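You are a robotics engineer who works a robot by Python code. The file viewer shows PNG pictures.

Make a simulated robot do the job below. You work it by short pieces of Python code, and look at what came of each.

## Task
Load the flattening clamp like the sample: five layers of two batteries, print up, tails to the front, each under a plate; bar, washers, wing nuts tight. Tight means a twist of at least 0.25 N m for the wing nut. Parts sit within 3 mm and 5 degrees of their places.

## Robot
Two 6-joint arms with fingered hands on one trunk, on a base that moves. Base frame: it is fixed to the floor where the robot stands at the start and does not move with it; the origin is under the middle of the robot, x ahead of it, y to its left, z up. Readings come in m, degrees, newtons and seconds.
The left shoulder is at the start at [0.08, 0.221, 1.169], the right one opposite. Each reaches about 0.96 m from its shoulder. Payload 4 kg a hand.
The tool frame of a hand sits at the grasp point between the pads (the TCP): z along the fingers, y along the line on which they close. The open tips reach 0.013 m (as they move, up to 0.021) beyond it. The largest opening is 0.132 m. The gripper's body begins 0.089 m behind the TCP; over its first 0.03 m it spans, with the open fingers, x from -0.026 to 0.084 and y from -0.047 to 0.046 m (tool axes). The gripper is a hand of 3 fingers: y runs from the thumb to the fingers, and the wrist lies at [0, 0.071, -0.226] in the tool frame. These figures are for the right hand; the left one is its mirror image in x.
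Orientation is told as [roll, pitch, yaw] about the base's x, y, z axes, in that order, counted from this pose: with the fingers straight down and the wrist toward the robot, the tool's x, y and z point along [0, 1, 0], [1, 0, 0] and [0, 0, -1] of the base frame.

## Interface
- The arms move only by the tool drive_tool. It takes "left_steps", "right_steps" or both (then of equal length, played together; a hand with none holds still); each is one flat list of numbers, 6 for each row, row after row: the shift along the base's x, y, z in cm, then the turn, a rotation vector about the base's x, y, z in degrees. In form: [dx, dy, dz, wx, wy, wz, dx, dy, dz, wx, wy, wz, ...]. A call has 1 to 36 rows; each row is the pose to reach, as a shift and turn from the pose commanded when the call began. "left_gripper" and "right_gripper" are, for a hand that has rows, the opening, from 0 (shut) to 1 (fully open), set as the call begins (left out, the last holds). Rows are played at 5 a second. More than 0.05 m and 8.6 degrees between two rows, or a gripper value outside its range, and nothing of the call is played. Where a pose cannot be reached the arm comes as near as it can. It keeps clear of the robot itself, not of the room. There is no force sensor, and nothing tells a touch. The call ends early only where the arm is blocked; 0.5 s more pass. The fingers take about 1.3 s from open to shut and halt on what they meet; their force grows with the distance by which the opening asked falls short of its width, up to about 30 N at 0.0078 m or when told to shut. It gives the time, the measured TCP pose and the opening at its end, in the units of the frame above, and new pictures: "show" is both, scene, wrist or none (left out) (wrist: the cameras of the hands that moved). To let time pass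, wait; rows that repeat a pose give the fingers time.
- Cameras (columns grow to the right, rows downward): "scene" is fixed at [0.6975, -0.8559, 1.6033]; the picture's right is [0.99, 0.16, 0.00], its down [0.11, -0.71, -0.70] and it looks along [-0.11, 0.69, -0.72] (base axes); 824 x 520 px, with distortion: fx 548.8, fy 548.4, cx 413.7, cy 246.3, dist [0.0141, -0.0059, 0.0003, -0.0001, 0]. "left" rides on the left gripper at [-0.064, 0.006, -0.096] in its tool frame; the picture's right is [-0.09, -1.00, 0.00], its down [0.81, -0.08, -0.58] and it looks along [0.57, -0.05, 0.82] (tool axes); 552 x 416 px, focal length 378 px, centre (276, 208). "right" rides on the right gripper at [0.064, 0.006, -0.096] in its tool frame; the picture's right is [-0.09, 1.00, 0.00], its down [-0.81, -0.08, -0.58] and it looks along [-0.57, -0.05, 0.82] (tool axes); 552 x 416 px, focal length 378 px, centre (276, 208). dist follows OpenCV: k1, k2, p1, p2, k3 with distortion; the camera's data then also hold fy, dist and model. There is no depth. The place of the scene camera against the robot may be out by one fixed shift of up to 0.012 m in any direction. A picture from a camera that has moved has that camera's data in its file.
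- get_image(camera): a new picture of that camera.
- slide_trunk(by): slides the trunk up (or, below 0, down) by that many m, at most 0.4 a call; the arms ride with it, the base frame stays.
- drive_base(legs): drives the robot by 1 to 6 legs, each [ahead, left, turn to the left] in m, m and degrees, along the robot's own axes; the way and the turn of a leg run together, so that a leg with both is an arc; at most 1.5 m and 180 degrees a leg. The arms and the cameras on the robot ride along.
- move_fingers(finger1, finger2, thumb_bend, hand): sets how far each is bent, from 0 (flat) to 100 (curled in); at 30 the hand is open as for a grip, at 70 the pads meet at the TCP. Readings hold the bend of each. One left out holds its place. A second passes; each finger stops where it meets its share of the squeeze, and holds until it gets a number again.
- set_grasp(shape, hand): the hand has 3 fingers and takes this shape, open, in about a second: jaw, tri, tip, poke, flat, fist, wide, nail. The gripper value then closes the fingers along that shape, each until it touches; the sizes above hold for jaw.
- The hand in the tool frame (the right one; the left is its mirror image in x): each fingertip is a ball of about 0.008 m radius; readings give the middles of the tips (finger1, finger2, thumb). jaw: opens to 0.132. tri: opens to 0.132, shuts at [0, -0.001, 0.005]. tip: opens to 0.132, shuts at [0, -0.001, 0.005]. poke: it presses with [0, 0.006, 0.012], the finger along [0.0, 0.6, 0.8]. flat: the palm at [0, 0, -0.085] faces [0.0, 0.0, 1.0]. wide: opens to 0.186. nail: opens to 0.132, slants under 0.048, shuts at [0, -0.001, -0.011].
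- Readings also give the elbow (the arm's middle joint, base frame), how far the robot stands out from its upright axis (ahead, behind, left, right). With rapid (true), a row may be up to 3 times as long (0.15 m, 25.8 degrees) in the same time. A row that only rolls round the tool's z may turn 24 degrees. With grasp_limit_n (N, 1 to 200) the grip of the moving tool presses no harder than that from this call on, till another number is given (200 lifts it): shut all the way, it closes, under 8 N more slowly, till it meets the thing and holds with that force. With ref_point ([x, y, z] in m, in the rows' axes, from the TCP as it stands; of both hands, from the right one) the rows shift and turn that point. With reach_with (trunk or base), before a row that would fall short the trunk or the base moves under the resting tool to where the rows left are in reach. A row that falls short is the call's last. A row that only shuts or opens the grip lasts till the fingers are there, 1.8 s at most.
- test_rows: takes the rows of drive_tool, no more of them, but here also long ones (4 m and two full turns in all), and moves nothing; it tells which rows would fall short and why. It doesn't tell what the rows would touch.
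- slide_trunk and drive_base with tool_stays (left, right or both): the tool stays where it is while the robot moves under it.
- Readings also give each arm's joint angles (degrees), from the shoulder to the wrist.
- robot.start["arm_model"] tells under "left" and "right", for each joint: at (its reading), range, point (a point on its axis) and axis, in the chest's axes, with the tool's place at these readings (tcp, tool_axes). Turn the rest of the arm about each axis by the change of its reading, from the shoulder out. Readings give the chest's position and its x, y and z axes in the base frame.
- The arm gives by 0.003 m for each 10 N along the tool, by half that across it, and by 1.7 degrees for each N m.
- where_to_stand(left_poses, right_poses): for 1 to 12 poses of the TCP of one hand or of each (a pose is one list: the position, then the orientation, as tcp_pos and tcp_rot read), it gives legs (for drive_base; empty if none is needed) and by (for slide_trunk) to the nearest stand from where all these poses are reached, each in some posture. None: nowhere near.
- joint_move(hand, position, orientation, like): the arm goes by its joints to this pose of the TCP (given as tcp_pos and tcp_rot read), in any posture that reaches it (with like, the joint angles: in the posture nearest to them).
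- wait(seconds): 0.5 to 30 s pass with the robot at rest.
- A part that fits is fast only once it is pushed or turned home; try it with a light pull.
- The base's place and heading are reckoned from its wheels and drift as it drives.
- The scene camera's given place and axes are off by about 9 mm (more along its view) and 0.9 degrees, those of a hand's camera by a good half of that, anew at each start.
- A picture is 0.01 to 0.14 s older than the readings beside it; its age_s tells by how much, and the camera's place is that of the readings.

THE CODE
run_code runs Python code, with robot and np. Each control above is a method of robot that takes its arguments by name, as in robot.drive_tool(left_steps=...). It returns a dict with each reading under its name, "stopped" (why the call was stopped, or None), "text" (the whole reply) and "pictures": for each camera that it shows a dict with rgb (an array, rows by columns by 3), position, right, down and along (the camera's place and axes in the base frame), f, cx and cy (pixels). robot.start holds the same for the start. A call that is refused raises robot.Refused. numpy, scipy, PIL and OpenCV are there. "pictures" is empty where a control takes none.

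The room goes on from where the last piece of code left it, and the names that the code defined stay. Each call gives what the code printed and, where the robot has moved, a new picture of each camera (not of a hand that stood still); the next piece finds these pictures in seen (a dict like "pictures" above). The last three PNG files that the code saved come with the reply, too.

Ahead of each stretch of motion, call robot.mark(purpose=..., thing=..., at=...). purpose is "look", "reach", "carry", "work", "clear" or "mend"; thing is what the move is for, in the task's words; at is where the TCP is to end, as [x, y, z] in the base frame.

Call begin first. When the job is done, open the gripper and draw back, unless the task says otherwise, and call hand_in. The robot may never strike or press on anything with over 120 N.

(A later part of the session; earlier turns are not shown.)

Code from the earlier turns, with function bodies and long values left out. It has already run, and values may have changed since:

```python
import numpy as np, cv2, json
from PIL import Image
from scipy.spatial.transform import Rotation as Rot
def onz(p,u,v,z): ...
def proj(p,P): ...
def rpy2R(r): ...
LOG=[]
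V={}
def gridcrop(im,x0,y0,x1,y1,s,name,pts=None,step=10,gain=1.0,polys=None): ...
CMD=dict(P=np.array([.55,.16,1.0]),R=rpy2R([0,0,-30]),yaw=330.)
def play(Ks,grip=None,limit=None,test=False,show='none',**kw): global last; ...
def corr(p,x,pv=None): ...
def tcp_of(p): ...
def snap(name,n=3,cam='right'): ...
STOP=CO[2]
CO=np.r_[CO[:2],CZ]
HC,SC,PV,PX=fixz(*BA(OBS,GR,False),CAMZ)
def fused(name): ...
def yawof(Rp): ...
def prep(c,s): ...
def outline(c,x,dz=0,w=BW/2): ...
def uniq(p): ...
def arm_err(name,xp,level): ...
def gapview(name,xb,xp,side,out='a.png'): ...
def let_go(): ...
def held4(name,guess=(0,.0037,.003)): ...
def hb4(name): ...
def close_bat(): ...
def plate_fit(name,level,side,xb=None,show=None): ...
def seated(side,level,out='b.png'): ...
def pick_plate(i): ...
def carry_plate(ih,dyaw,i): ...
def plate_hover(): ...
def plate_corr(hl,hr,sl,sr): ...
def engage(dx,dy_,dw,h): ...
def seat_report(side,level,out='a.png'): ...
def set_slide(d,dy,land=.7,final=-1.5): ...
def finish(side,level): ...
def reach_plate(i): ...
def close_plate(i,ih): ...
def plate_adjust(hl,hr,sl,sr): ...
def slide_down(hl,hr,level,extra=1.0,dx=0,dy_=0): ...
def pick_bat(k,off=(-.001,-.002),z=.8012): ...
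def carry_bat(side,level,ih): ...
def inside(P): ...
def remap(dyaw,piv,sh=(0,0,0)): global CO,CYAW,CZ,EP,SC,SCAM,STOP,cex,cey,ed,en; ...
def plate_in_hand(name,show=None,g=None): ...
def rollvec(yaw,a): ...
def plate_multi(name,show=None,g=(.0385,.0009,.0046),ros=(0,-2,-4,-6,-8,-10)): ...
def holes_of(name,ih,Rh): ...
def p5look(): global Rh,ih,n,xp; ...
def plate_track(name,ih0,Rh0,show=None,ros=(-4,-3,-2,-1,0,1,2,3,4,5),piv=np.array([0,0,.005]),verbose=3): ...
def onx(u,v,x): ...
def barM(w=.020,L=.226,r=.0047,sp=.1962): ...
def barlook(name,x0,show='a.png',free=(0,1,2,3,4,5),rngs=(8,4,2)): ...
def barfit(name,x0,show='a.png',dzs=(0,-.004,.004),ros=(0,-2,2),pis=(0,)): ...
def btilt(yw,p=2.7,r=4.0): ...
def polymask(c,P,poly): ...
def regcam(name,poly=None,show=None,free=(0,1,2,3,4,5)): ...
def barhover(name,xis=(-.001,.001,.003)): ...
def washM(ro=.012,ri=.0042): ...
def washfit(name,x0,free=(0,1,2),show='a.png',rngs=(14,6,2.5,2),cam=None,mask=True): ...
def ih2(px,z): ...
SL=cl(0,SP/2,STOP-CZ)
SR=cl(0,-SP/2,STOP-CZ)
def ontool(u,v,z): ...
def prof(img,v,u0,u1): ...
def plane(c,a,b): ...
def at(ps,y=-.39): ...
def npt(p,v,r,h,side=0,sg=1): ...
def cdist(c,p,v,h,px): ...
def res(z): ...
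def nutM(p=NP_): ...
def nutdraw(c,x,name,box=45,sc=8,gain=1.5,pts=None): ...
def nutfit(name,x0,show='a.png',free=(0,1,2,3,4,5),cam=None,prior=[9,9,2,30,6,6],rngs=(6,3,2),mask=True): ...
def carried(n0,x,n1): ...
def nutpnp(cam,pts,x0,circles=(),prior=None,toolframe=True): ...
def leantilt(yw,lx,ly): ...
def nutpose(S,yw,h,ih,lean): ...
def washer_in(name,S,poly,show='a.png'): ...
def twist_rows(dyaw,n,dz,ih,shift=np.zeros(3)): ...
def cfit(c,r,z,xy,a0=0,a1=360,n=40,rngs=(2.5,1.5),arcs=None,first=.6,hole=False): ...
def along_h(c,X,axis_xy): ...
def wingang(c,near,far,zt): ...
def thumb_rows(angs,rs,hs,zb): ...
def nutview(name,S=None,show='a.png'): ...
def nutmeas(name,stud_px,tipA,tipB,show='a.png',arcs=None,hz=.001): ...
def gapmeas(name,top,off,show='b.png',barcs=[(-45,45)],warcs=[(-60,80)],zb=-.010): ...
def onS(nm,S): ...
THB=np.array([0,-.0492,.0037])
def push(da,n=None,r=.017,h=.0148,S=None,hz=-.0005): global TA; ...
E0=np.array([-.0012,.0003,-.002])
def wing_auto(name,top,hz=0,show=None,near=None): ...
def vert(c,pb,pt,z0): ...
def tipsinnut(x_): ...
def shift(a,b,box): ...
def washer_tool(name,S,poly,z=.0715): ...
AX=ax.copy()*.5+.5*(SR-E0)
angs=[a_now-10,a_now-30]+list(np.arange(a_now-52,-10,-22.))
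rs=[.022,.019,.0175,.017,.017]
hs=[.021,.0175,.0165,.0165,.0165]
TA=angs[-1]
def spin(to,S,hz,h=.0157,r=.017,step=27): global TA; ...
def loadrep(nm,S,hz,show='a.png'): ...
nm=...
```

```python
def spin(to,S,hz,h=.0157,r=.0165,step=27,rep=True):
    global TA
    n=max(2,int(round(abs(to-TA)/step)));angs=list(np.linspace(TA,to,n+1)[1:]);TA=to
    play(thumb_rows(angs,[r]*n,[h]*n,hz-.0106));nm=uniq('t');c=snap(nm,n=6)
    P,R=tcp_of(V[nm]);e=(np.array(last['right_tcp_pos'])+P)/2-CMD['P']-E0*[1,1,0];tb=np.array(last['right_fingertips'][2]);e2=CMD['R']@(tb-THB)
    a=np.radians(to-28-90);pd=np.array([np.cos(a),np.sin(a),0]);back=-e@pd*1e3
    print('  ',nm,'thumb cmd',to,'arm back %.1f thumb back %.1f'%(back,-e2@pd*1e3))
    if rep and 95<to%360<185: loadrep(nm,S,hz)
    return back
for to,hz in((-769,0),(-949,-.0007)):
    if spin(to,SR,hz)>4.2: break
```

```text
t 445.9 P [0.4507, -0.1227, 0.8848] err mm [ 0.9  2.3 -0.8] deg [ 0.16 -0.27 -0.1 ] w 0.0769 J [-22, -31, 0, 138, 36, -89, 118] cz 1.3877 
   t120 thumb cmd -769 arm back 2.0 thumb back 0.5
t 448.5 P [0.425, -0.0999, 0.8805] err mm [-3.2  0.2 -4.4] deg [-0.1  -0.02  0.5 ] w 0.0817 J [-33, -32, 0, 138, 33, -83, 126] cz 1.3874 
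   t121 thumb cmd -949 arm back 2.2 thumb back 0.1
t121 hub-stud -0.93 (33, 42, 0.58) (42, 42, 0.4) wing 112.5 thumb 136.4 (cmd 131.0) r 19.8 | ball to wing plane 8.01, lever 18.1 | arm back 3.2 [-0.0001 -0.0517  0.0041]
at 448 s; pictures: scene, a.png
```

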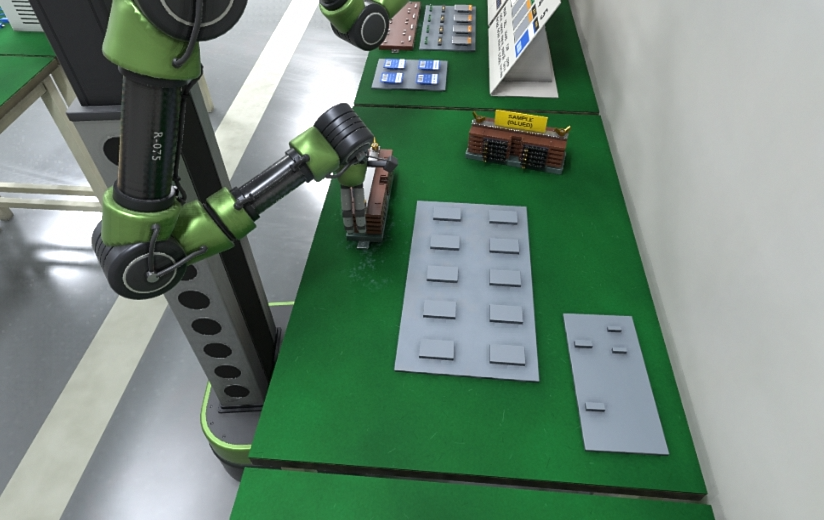

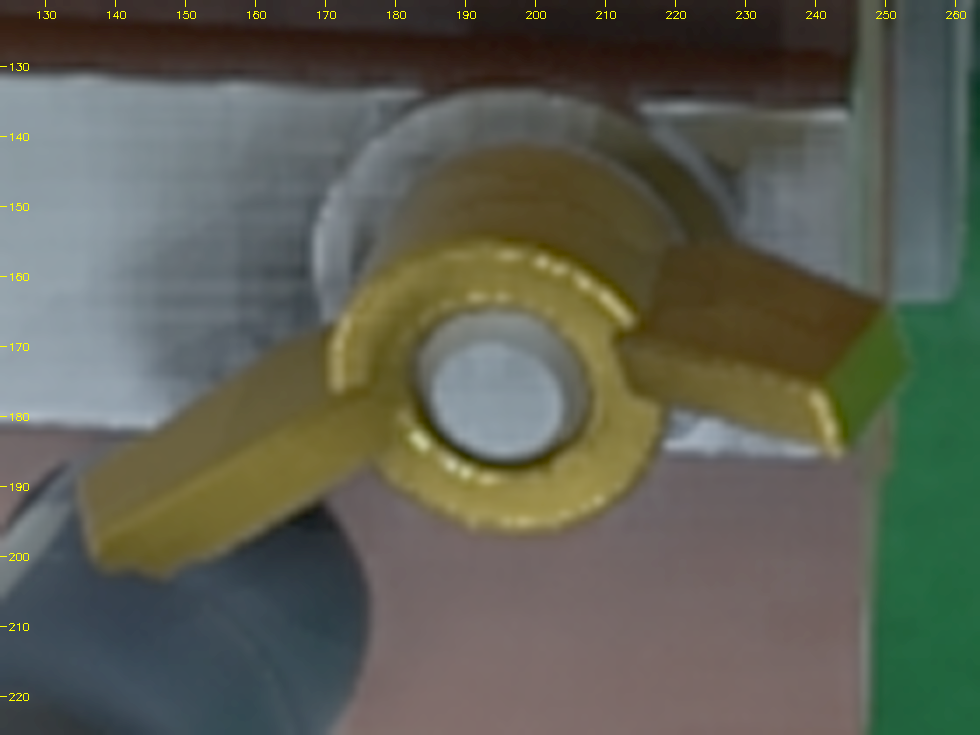

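```python
def spin(to,S,hz,h=.0152,step=27,rep=True,rx=.0163,ry=.0148):
    global TA
    n=max(2,int(round(abs(to-TA)/step)));angs=np.linspace(TA,to,n+1)[1:];TA=to
    al=np.radians(angs-(CMD['yaw']-270));rs=1/np.sqrt((np.cos(al)/rx)**2+(np.sin(al)/ry)**2)
    play(thumb_rows(list(angs),list(rs),[h]*n,hz-.0106));nm=uniq('t');c=snap(nm,n=6)
    P,R=tcp_of(V[nm]);e=(np.array(last['right_tcp_pos'])+P)/2-CMD['P']-E0*[1,1,0];tb=np.array(last['right_fingertips'][2]);e2=CMD['R']@(tb-THB)
    w=wing_auto(nm,S,hz=hz,show='b.png');lag=(w-(to-30)+90)%180-90
    a=np.radians(to-25-90);pd=np.array([np.cos(a),np.sin(a),0]);back=-e@pd*1e3
    print('  ',nm,'thumb cmd',to,'(%d)'%(to%360),'wing %.0f lag %.0f | arm back %.1f thumb back %.1f'%(to-30+lag,lag,back,-e2@pd*1e3),tb)
    if rep and 95<to%360<185: loadrep(nm,S,hz)
    return back,lag
for i in range(6):
    back,lag=spin(TA-60,SR,-.001-.0002*i)
    if back>4.3 or lag>24: break
```

```text
t 449.6 P [0.4425, -0.0974, 0.8808] err mm [-1.4  0.8 -3.3] deg [0.  0.  0.6] w 0.081 J [-30, -29, 0, 136, 34, -86, 124] cz 1.3874 
   t122 thumb cmd -1009 (71) wing -1026 lag 12 | arm back 1.0 thumb back 1.3 [ 0.0003 -0.0509  0.0038]
t 451.0 P [0.4553, -0.1069, 0.8825] err mm [ 0.3  2.6 -1.4] deg [ 0.12 -0.07  0.4 ] w 0.0818 J [-25, -28, 0, 136, 36, -88, 120] cz 1.3886 
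   t123 thumb cmd -1069 (11) wing -1088 lag 11 | arm back 2.3 thumb back 1.7 [ 0.0003 -0.0509  0.0038]
t 452.4 P [0.4523, -0.1183, 0.8835] err mm [ 3.4  5.7 -0.2] deg [ 0.31 -0.44 -0.5 ] w 0.0775 J [-23, -31, 0, 138, 36, -88, 118] cz 1.3882 
   t124 thumb cmd -1129 (311) wing -1078 lag 80 | arm back 5.0 thumb back -0.6 [-0.0005 -0.0474  0.0046]
at 452 s; pictures: scene, right, b.png
```

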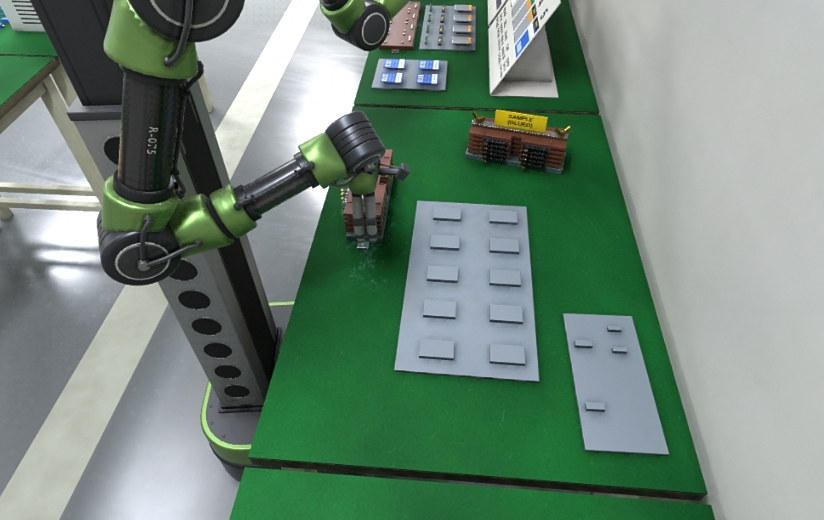

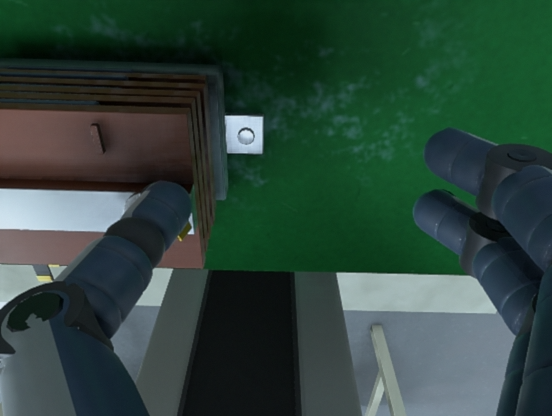

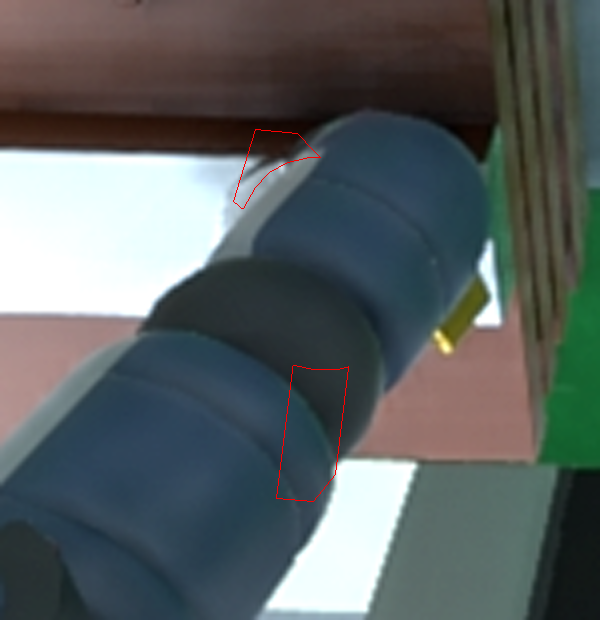

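```python
c=snap('t124b',n=10);gridcrop(c['rgb'],120,170,220,270,9,'a.png',gain=1.8)
cf=corr(fused('t124b'),HC)
tip=onz(cf,179,238.3,STOP-.0015+.0097);d=tip-SR;print('tip r %.1f ang %.1f'%(np.hypot(*d[:2])*1e3,np.degrees(np.arctan2(d[1],d[0]))))
P,R=tcp_of(fused('t124b'));B=P+R@np.array(last['right_fingertips'][2])-SR;print('thumb r %.1f ang %.1f z %.1f'%(np.hypot(*B[:2])*1e3,np.degrees(np.arctan2(B[1],B[0])),B[2]*1e3))
for nm in('t120','t124b'):
    P,R=tcp_of(fused(nm));print(nm,((P-V[nm]['cmd']['P'])*1e3).round(1),np.degrees(Rot.from_matrix(R@V[nm]['cmd']['R'].T).as_rotvec()).round(2))
```

```text
tip r 14.3 ang -72.1
thumb r 15.4 ang -32.4 z 3.8
t120 [-0.   1.9 -0.8] [ 0.12 -0.22 -0.03]
t124b [2.3 4.7 0.9] [ 0.25 -0.39 -0.48]
at 452 s; pictures: a.png
```

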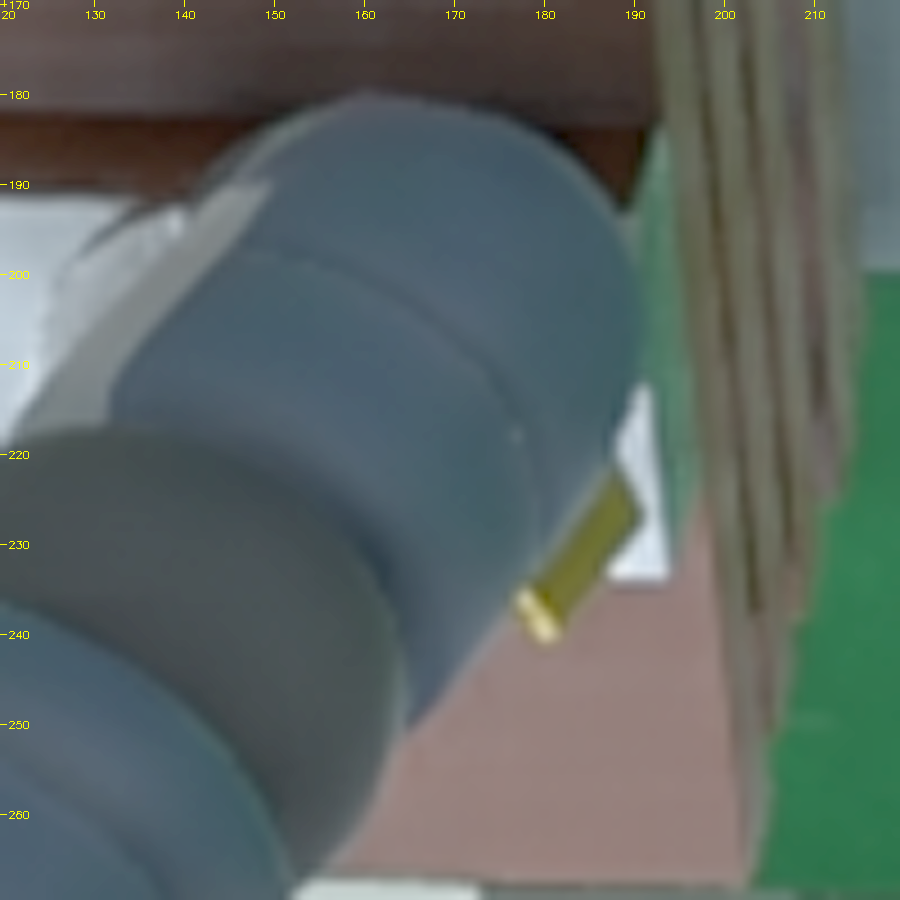

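```python
for i in range(4):
    back,lag=spin(TA-45,SR,-.0016-.00015*i)
    if back>6.5: break
```

```text
t 453.5 P [0.4404, -0.1256, 0.8827] err mm [ 2.5  1.8 -0.8] deg [ 0.09 -0.39 -0.8 ] w 0.0759 J [-24, -33, 0, 139, 36, -86, 119] cz 1.3881 
   t125 thumb cmd -1174 (266) wing -1194 lag 10 | arm back 2.4 thumb back 4.3 [ 0.0011 -0.044   0.0042]
t 454.8 P [0.4294, -0.1245, 0.8822] err mm [ 2.4 -1.5 -1.2] deg [ 0.04 -0.2  -0.4 ] w 0.0791 J [-27, -34, 0, 139, 35, -84, 121] cz 1.3885 
   t126 thumb cmd -1219 (221) wing -1254 lag -6 | arm back 2.8 thumb back 4.1 [-0.0002 -0.0451  0.0048]
t 456.0 P [0.4224, -0.1123, 0.8822] err mm [-0.5 -0.9 -1. ] deg [0.  0.  0.3] w 0.0826 J [-31, -34, 0, 138, 34, -83, 124] cz 1.3878 
   t127 thumb cmd -1264 (176) wing -1306 lag -12 | arm back 1.5 thumb back -2.2 [ 0.0002 -0.052   0.004 ]
t127 hub-stud -2.35 (35, 42, 0.28) (35, 42, 0.45) wing 133.5 thumb 173.7 (cmd 176.0) r 17.8 | ball to wing plane 11.48, lever 13.6 | arm back 1.8 [ 0.0002 -0.052   0.004 ]
t 457.2 P [0.428, -0.1013, 0.8818] err mm [-1.1 -0.1 -1.3] deg [-0.12  0.07  0.7 ] w 0.0804 J [-33, -31, 0, 138, 33, -84, 125] cz 1.3879 
   t128 thumb cmd -1309 (131) wing -1334 lag 4 | arm back 0.9 thumb back -0.2 [ 0.0002 -0.0501  0.0039]
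t128 hub-stud -1.75 (33, 42, 0.43) (31, 42, 0.36) wing 107.5 thumb 137.2 (cmd 131.0) r 16.9 | ball to wing plane 8.38, lever 14.7 | arm back 2.0 [ 0.0002 -0.0501  0.0039]
at 457 s; pictures: scene, right, b.png, a.png
```

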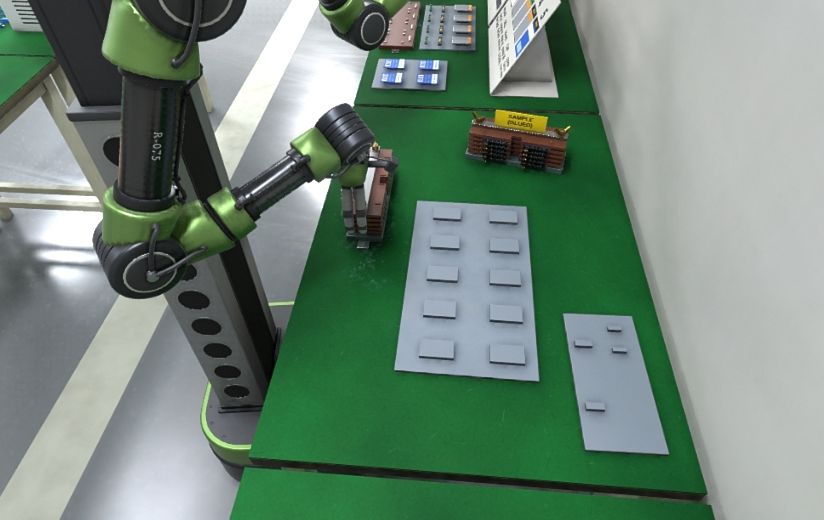

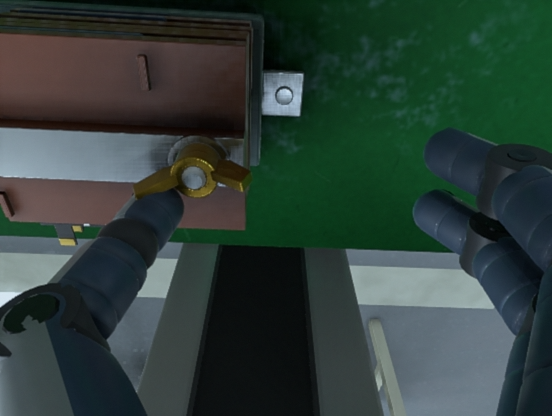

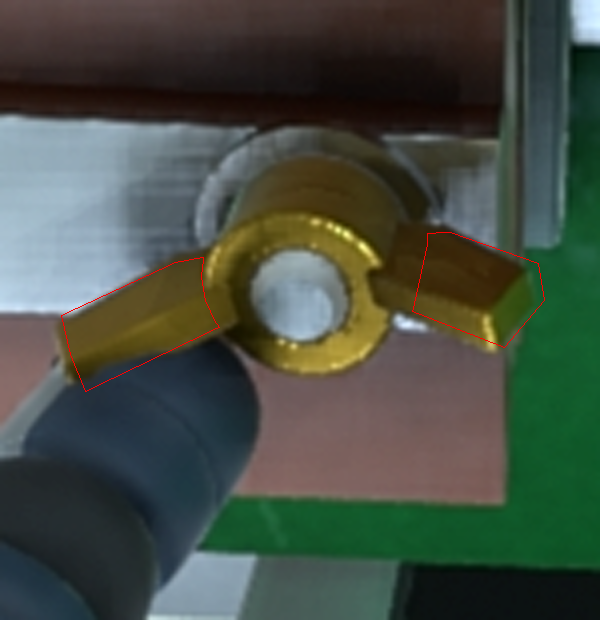

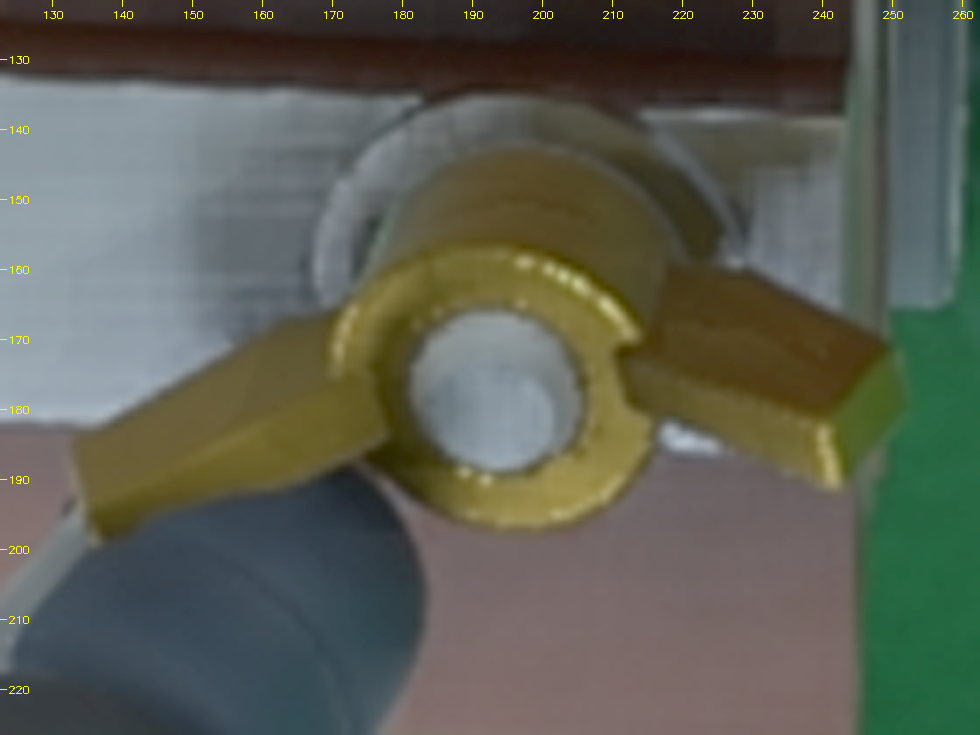

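```python
s=snap('s_t128',n=16,cam='scene')
print([k for k in V if k in('A','B','C','S','D','D2')],[V[k]['rgb'].shape for k in ('A','B','C','S','D','D2')])
SMP=np.array([.73,.26,.87])
for k in V:
    if V[k]['rgb'].shape[0]==416:
        try:
            cc=corr(V[k],HC);d=SMP-np.array(cc['position']);uv=proj(cc,SMP)[0]
            if d@cc['along']>0 and 0<uv[0]<552 and 0<uv[1]<416: print(k,uv.round(),np.linalg.norm(d).round(2))
        except Exception as e: pass
# thumb's sideways flex in the picture, for pushes at about the same place on the circle
def thumbshift(a,b,box=(95,225,165,275)):
    x0,y0,x1,y1=box;g=lambda n:cv2.GaussianBlur(V[n]['rgb'][y0:y1,x0:x1].astype(np.float32).mean(2),(0,0),.8)
    W=np.eye(2,3,dtype=np.float32);_,W=cv2.findTransformECC(g(a),g(b),W,cv2.MOTION_TRANSLATION);return W[:,2].round(2)
for nm in('t119','t121','t128'): print(nm,thumbshift('t118',nm))
A_=[gridcrop(V[k]['rgb'],335,175,400,245,6,None,gain=1.2) for k in('s_n1e','s_t116','s_t128')];Image.fromarray(np.hstack(A_)).save('b.png')
gridcrop(V['t128']['rgb'],0,40,330,240,3,'a.png',gain=1.8,step=20)
gridcrop(V['t118']['rgb'],0,40,330,240,3,'c.png',gain=1.8,step=20)
```

```text
['A', 'B', 'C', 'S', 'D', 'D2'] [(416, 552, 3), (416, 552, 3), (416, 552, 3), (520, 824, 3), (416, 552, 3), (416, 552, 3)]
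C [118. 255.] 0.28
t119 [ 0.63 -0.48]
t121 [-0.53 -0.11]
t128 [ 5.12 -0.78]
at 457 s; pictures: b.png, a.png, c.png
```

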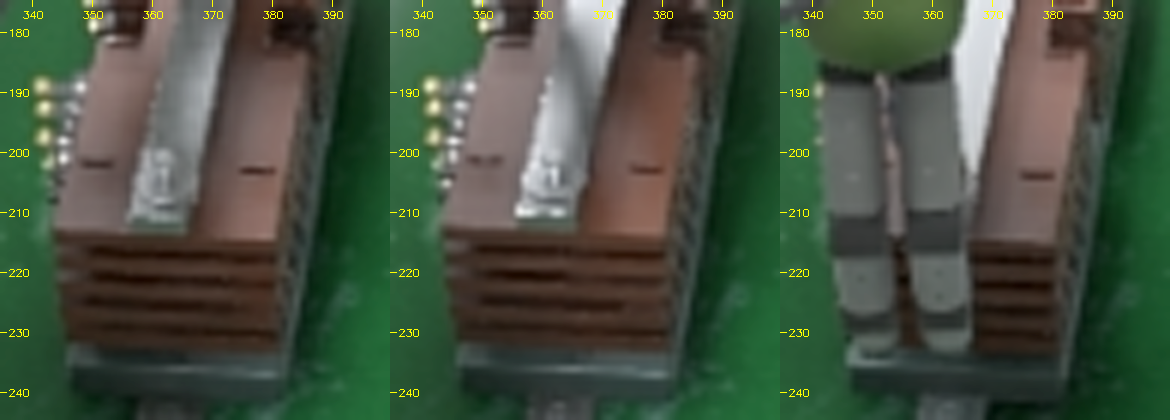

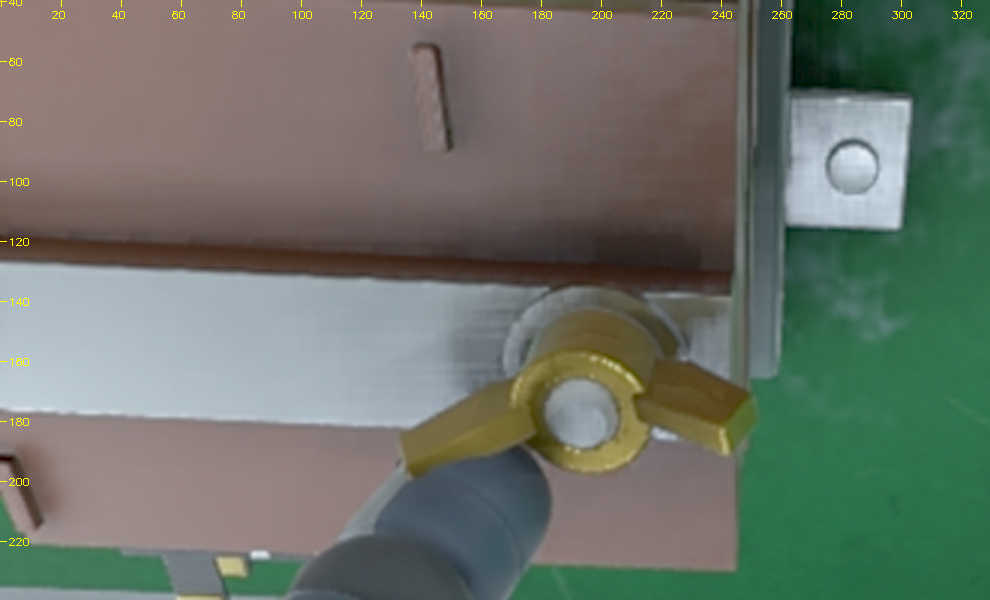

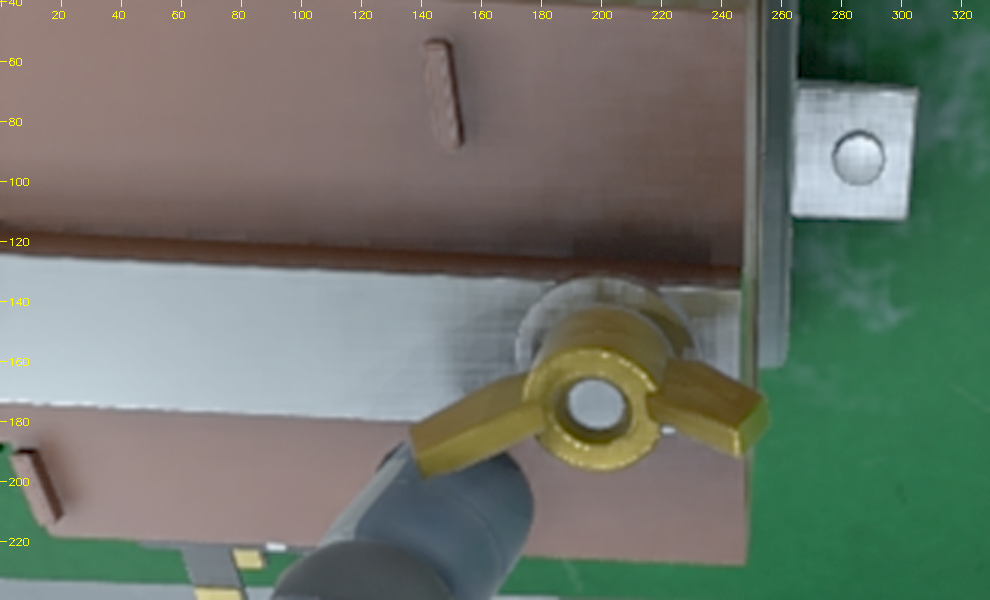

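```python
gridcrop(V['C']['rgb'],0,100,300,416,3,'a.png',gain=1.4,step=20)
acc=np.mean([V[k]['rgb'].astype(float) for k in V if V[k]['rgb'].shape[0]==520 and k.startswith('s_')],axis=0).astype(np.uint8)
gridcrop(acc,545,118,578,145,30,'b.png',gain=1.3)
```

```text
at 457 s; pictures: a.png, b.png
```

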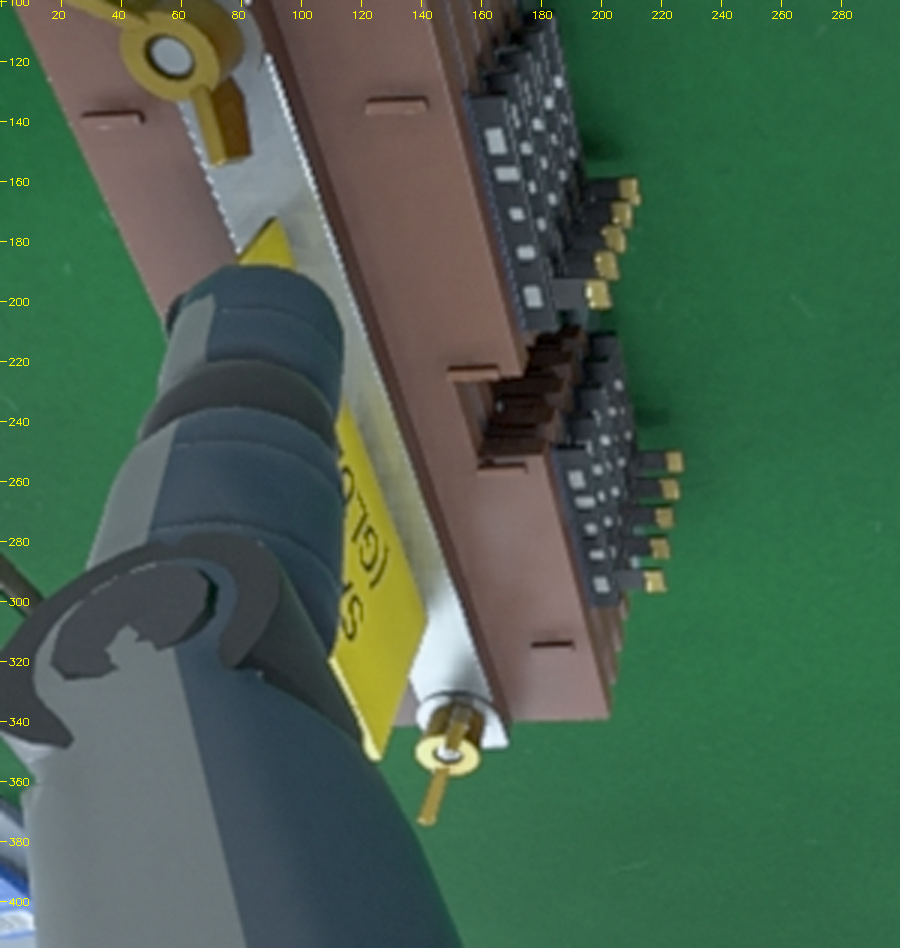

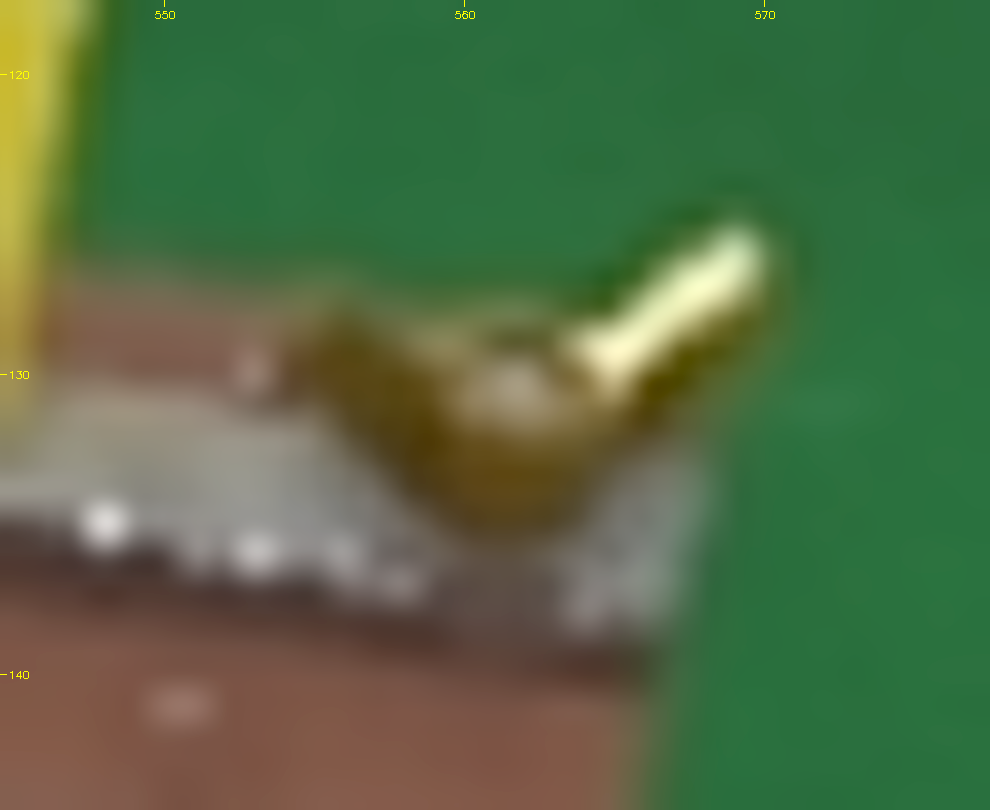

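```python
import inspect
c=snap(uniq('t'),n=8)
from PIL import Image
Image.fromarray(c['rgb']).resize((1104,832),Image.LANCZOS).save('a.png')
s=snap(uniq('s'),n=6,cam='scene')
u,v=proj(s,np.array(CO))[0].astype(int);print(u,v)
gridcrop(s['rgb'],u-110,v-110,u+110,v+70,5,'b.png',gain=1.3)
for L in LOG[-14:]:
    print(L['t'],L['right_tcp_pos'],L['right_tcp_rot'],L['right_fingertips'][2],L['right_bend'])
```

```text
370 199
433.6 [0.433, -0.0599, 0.884] [-2.6, -0.7, -76.8] [0.0011, -0.009, 0.0045] [42.0, 64.0, 70.0]
435.8 [0.4385, -0.0885, 0.8956] [0.0, -0.1, -76.7] [-0.0002, -0.0476, 0.0043] [46.0, 46.0, 46.0]
437.4 [0.4561, -0.1123, 0.8876] [0.0, 0.1, -76.8] [0.0004, -0.0509, 0.0042] [46.0, 46.0, 45.0]
440.5 [0.4272, -0.1006, 0.8849] [0.0, -0.1, -76.6] [-0.0001, -0.0524, 0.0038] [46.0, 46.0, 46.0]
443.8 [0.4263, -0.0993, 0.8836] [0.0, -0.1, -76.6] [-0.0001, -0.0524, 0.0038] [46.0, 46.0, 45.0]
445.9 [0.4507, -0.1227, 0.8848] [0.3, 0.1, -77.1] [0.0005, -0.0457, 0.0038] [46.0, 46.0, 48.0]
448.5 [0.425, -0.0999, 0.8805] [0.0, -0.1, -76.5] [-0.0001, -0.0517, 0.0041] [46.0, 46.0, 45.0]
449.6 [0.4425, -0.0974, 0.8808] [0.0, 0.0, -76.4] [0.0003, -0.0509, 0.0038] [46.0, 46.0, 45.0]
451.0 [0.4553, -0.1069, 0.8825] [0.1, 0.1, -76.6] [0.0003, -0.0509, 0.0038] [46.0, 46.0, 45.0]
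452.4 [0.4523, -0.1183, 0.8835] [0.5, 0.2, -77.5] [-0.0005, -0.0474, 0.0046] [46.0, 46.0, 47.0]
453.5 [0.4404, -0.1256, 0.8827] [0.4, 0.0, -77.8] [0.0011, -0.044, 0.0042] [46.0, 46.0, 49.0]
454.8 [0.4294, -0.1245, 0.8822] [0.2, 0.0, -77.4] [-0.0002, -0.0451, 0.0048] [46.0, 46.0, 45.0]
456.0 [0.4224, -0.1123, 0.8822] [0.0, 0.0, -76.7] [0.0002, -0.052, 0.004] [46.0, 46.0, 44.0]
457.2 [0.428, -0.1013, 0.8818] [-0.1, -0.1, -76.3] [0.0002, -0.0501, 0.0039] [46.0, 46.0, 45.0]
at 457 s; pictures: a.png, b.png
```

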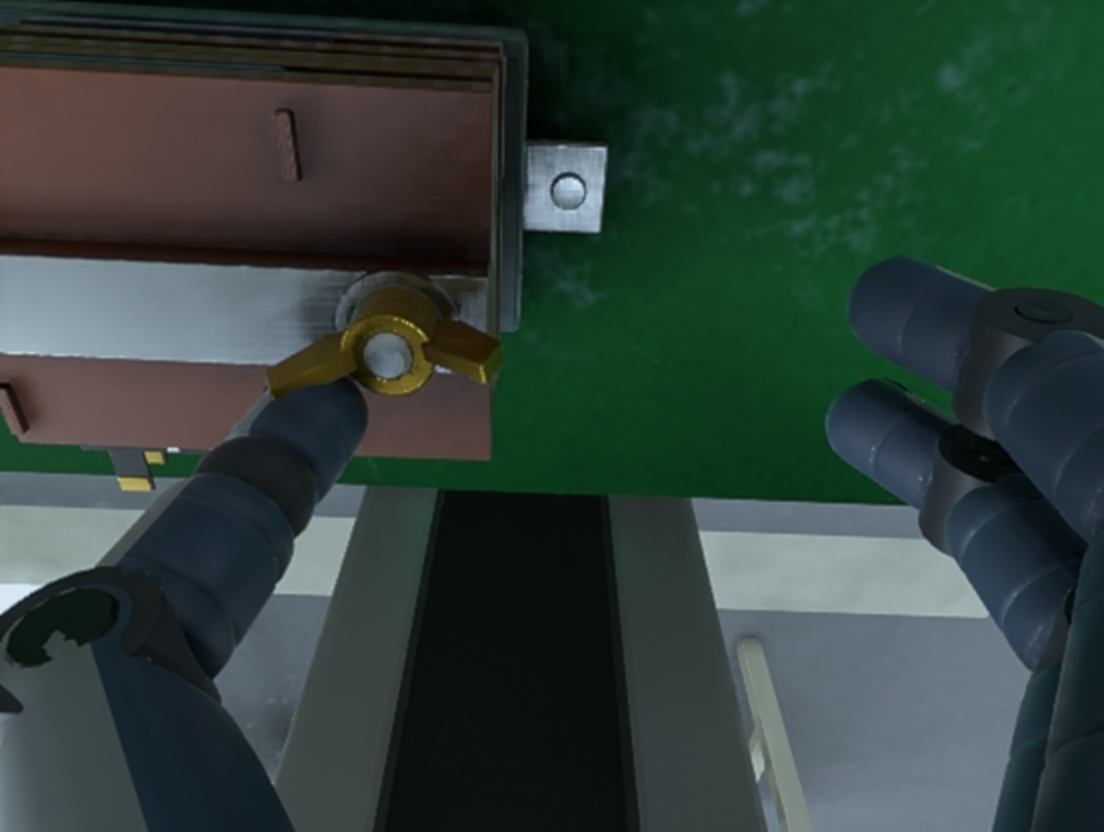

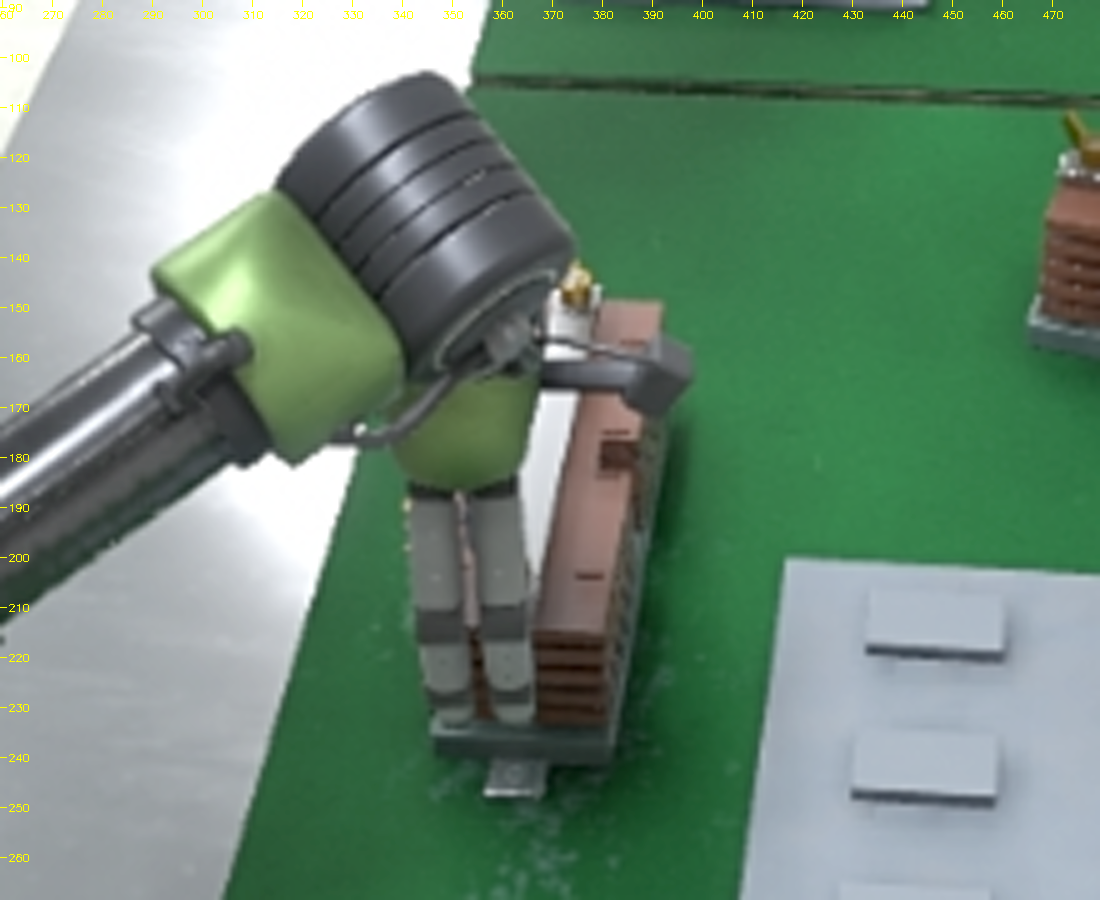

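```python
robot.mark(purpose="work",thing="wing nut 2",at=[0.455,-0.107,0.882])
def gauge():
    er=np.degrees(Rot.from_matrix(rpy2R(last['right_tcp_rot'])@CMD['R'].T).as_rotvec())
    e=np.array(last['right_tcp_pos'])-CMD['P']
    print('   gauge: thumb',TA%360,'rot err',er.round(2),'pos err',(e*1e3).round(1),'thumb',last['right_fingertips'][2],last['right_bend'])
spin(TA-90,np.array(SR if len(SR)==3 else np.r_[SR,STOP]),-.0024,h=.0152,step=23,rx=.0168,ry=.0165);gauge()
```

```text
t 458.7 P [0.4462, -0.0992, 0.8794] err mm [-5.4  2.4 -3.3] deg [-0.02  0.1   0.9 ] w 0.083 J [-28, -28, 0, 136, 35, -87, 122] cz 1.3885 
   t131 thumb cmd -1399 (41) wing -1402 lag 27 | arm back 2.7 thumb back 4.9 [ 0.0007 -0.0541  0.0036]
   gauge: thumb 41 rot err [-0.02  0.1   0.9 ] pos err [-5.4  2.4 -3.3] thumb [0.0007, -0.0541, 0.0036] [46.0, 46.0, 44.0]
at 459 s; pictures: scene, right, b.png
```

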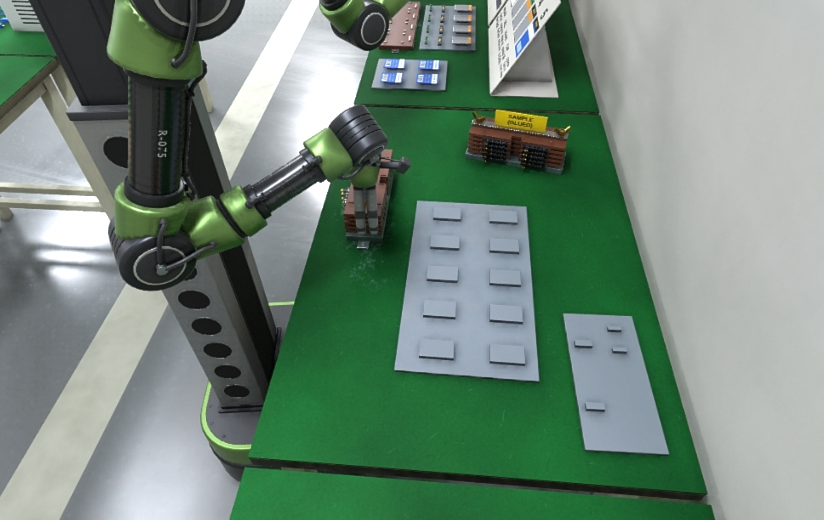

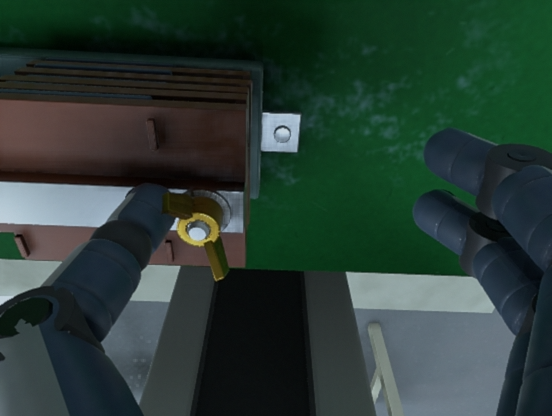

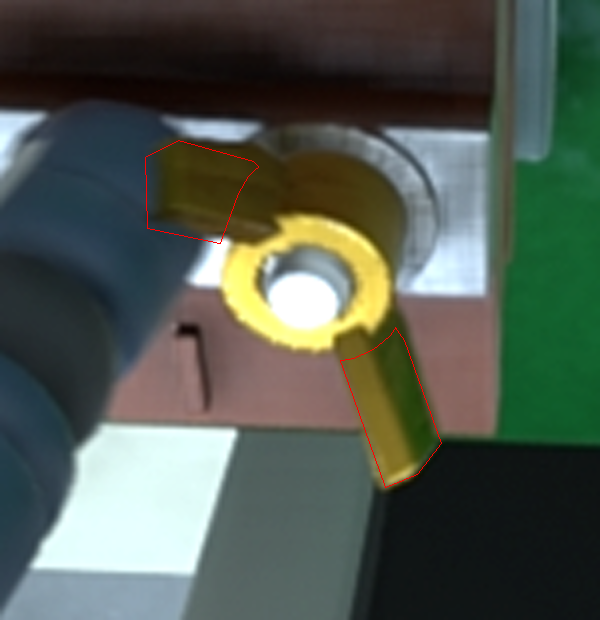

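```python
SR3=np.array(SR if len(SR)==3 else np.r_[SR,STOP])
def lr(S,hz):
    nm=uniq('t');snap(nm,n=8);w=loadrep(nm,S,hz);gauge();return nm,w
nm,w=lr(SR3,-.0024)
TA-=15
play(thumb_rows([TA+7,TA],[.0166,.0166],[.0156,.016],-.0024-.0106))
nm,w=lr(SR3,-.0024)
```

```text
t132 hub-stud -2.53 (34, 42, 0.43) (42, 42, 0.29) wing 29.0 thumb 62.7 (cmd 41.0) r 20.5 | ball to wing plane 11.39, lever 17.1 | arm back 4.9 [ 0.0007 -0.0541  0.0036]
   gauge: thumb 41 rot err [-0.02  0.1   0.9 ] pos err [-5.4  2.4 -3.3] thumb [0.0007, -0.0541, 0.0036] [46.0, 46.0, 44.0]
t 460.8 P [0.4522, -0.1014, 0.88] err mm [-1.7  3.9 -3.5] deg [0.1  0.02 0.5 ] w 0.0798 J [-27, -28, 0, 136, 35, -87, 122] cz 1.3884 
t133 hub-stud -2.79 (31, 42, 0.39) (35, 42, 0.36) wing 13.0 thumb 40.0 (cmd 26.0) r 17.0 | ball to wing plane 7.72, lever 15.2 | arm back 4.2 [-0.0001 -0.0494  0.0048]
   gauge: thumb 26 rot err [0.1  0.02 0.5 ] pos err [-1.7  3.9 -3.5] thumb [-0.0001, -0.0494, 0.0048] [46.0, 46.0, 46.0]
at 461 s; pictures: scene, right, a.png
```

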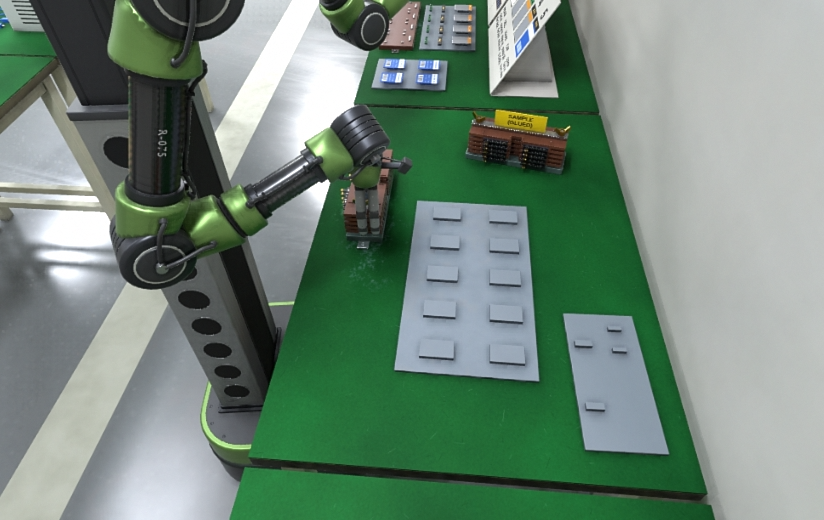

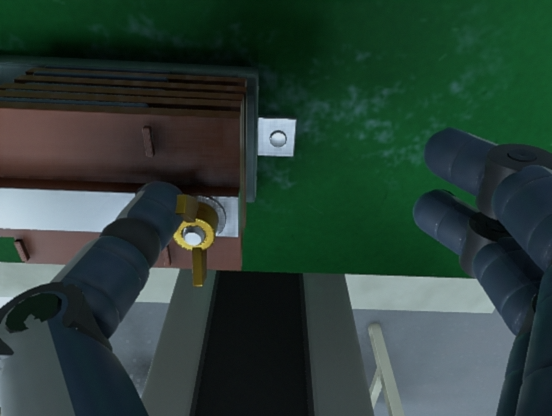

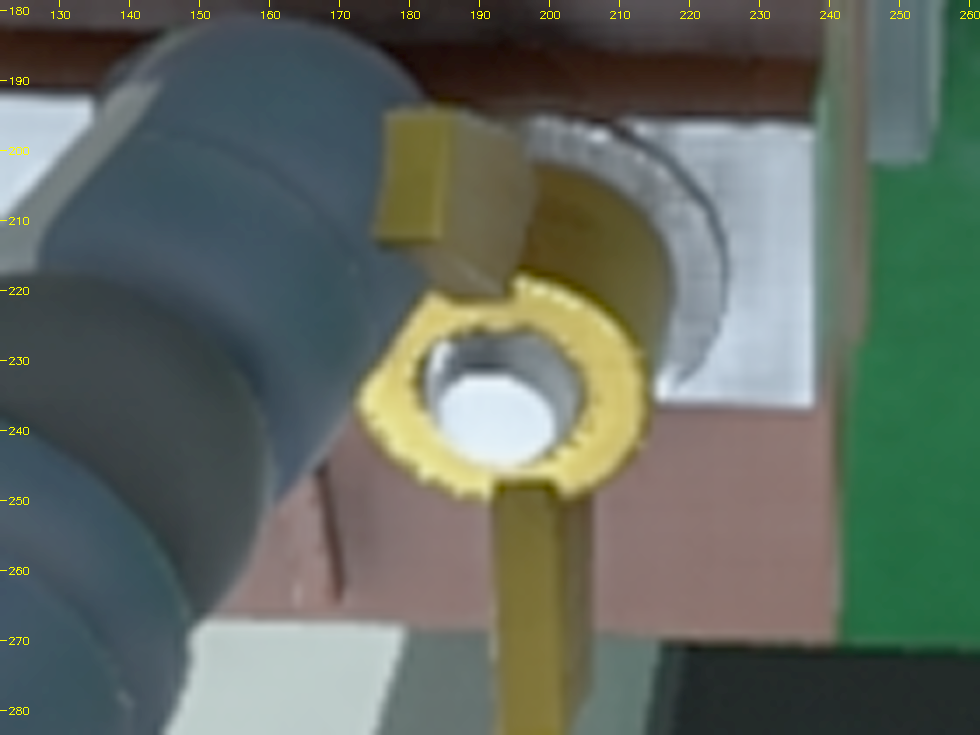

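```python
def loadvec():
    er=np.degrees(Rot.from_matrix(rpy2R(last['right_tcp_rot'])@CMD['R'].T).as_rotvec())
    e=np.array(last['right_tcp_pos'])-CMD['P']-E0;tb=np.array(last['right_fingertips'][2])
    Fx=-(er[2]-.22)/1.7/abs(tb[1])
    et=CMD['R'].T@e
    return Fx,et[:2]*1e3,(tb[1]-THB[1])*1e3
def step(da,S,hz,h=.0158,r=.0168):
    global TA
    n=2 if abs(da)>22 else 1
    angs=list(TA+np.arange(1,n+1)/n*da);TA+=da
    play(thumb_rows(angs,[r]*n,[h]*n,hz-.0106))
    Fx,et,dy=loadvec()
    nm=uniq('t');snap(nm,n=3);w=wing_auto(nm,S,hz=hz,show='b.png');lag=(w-(TA-30)+90)%180-90
    print('   ',nm,'thumb %d wing %.0f lag %.0f | Fx %.1f N | arm err (tool) %s | thumb dy %.1f'%(TA%360,(TA-30+lag)%360,lag,Fx,et.round(1),dy))
    return abs(Fx)>19 or np.linalg.norm(et)>6.5 or abs(dy)>6.5
robot.mark(purpose="work",thing="wing nut 2",at=[0.428,-0.101,0.882])
for i in range(6):
    if step(-42,SR3,-.003): break
print(TA%360)
if 95<TA%360<185: lr(SR3,-.0034)
```

```text
t 461.9 P [0.4538, -0.1098, 0.8812] err mm [-1.3  7.4 -1.5] deg [ 0.24 -0.15  0.3 ] w 0.0847 J [-24, -29, 0, 136, 36, -88, 119] cz 1.388 
    t134 thumb 344 wing 6 lag 52 | Fx -0.9 N | arm err (tool) [ 1.5 -6.9] | thumb dy -5.1
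344
at 462 s; pictures: scene, right, b.png
```

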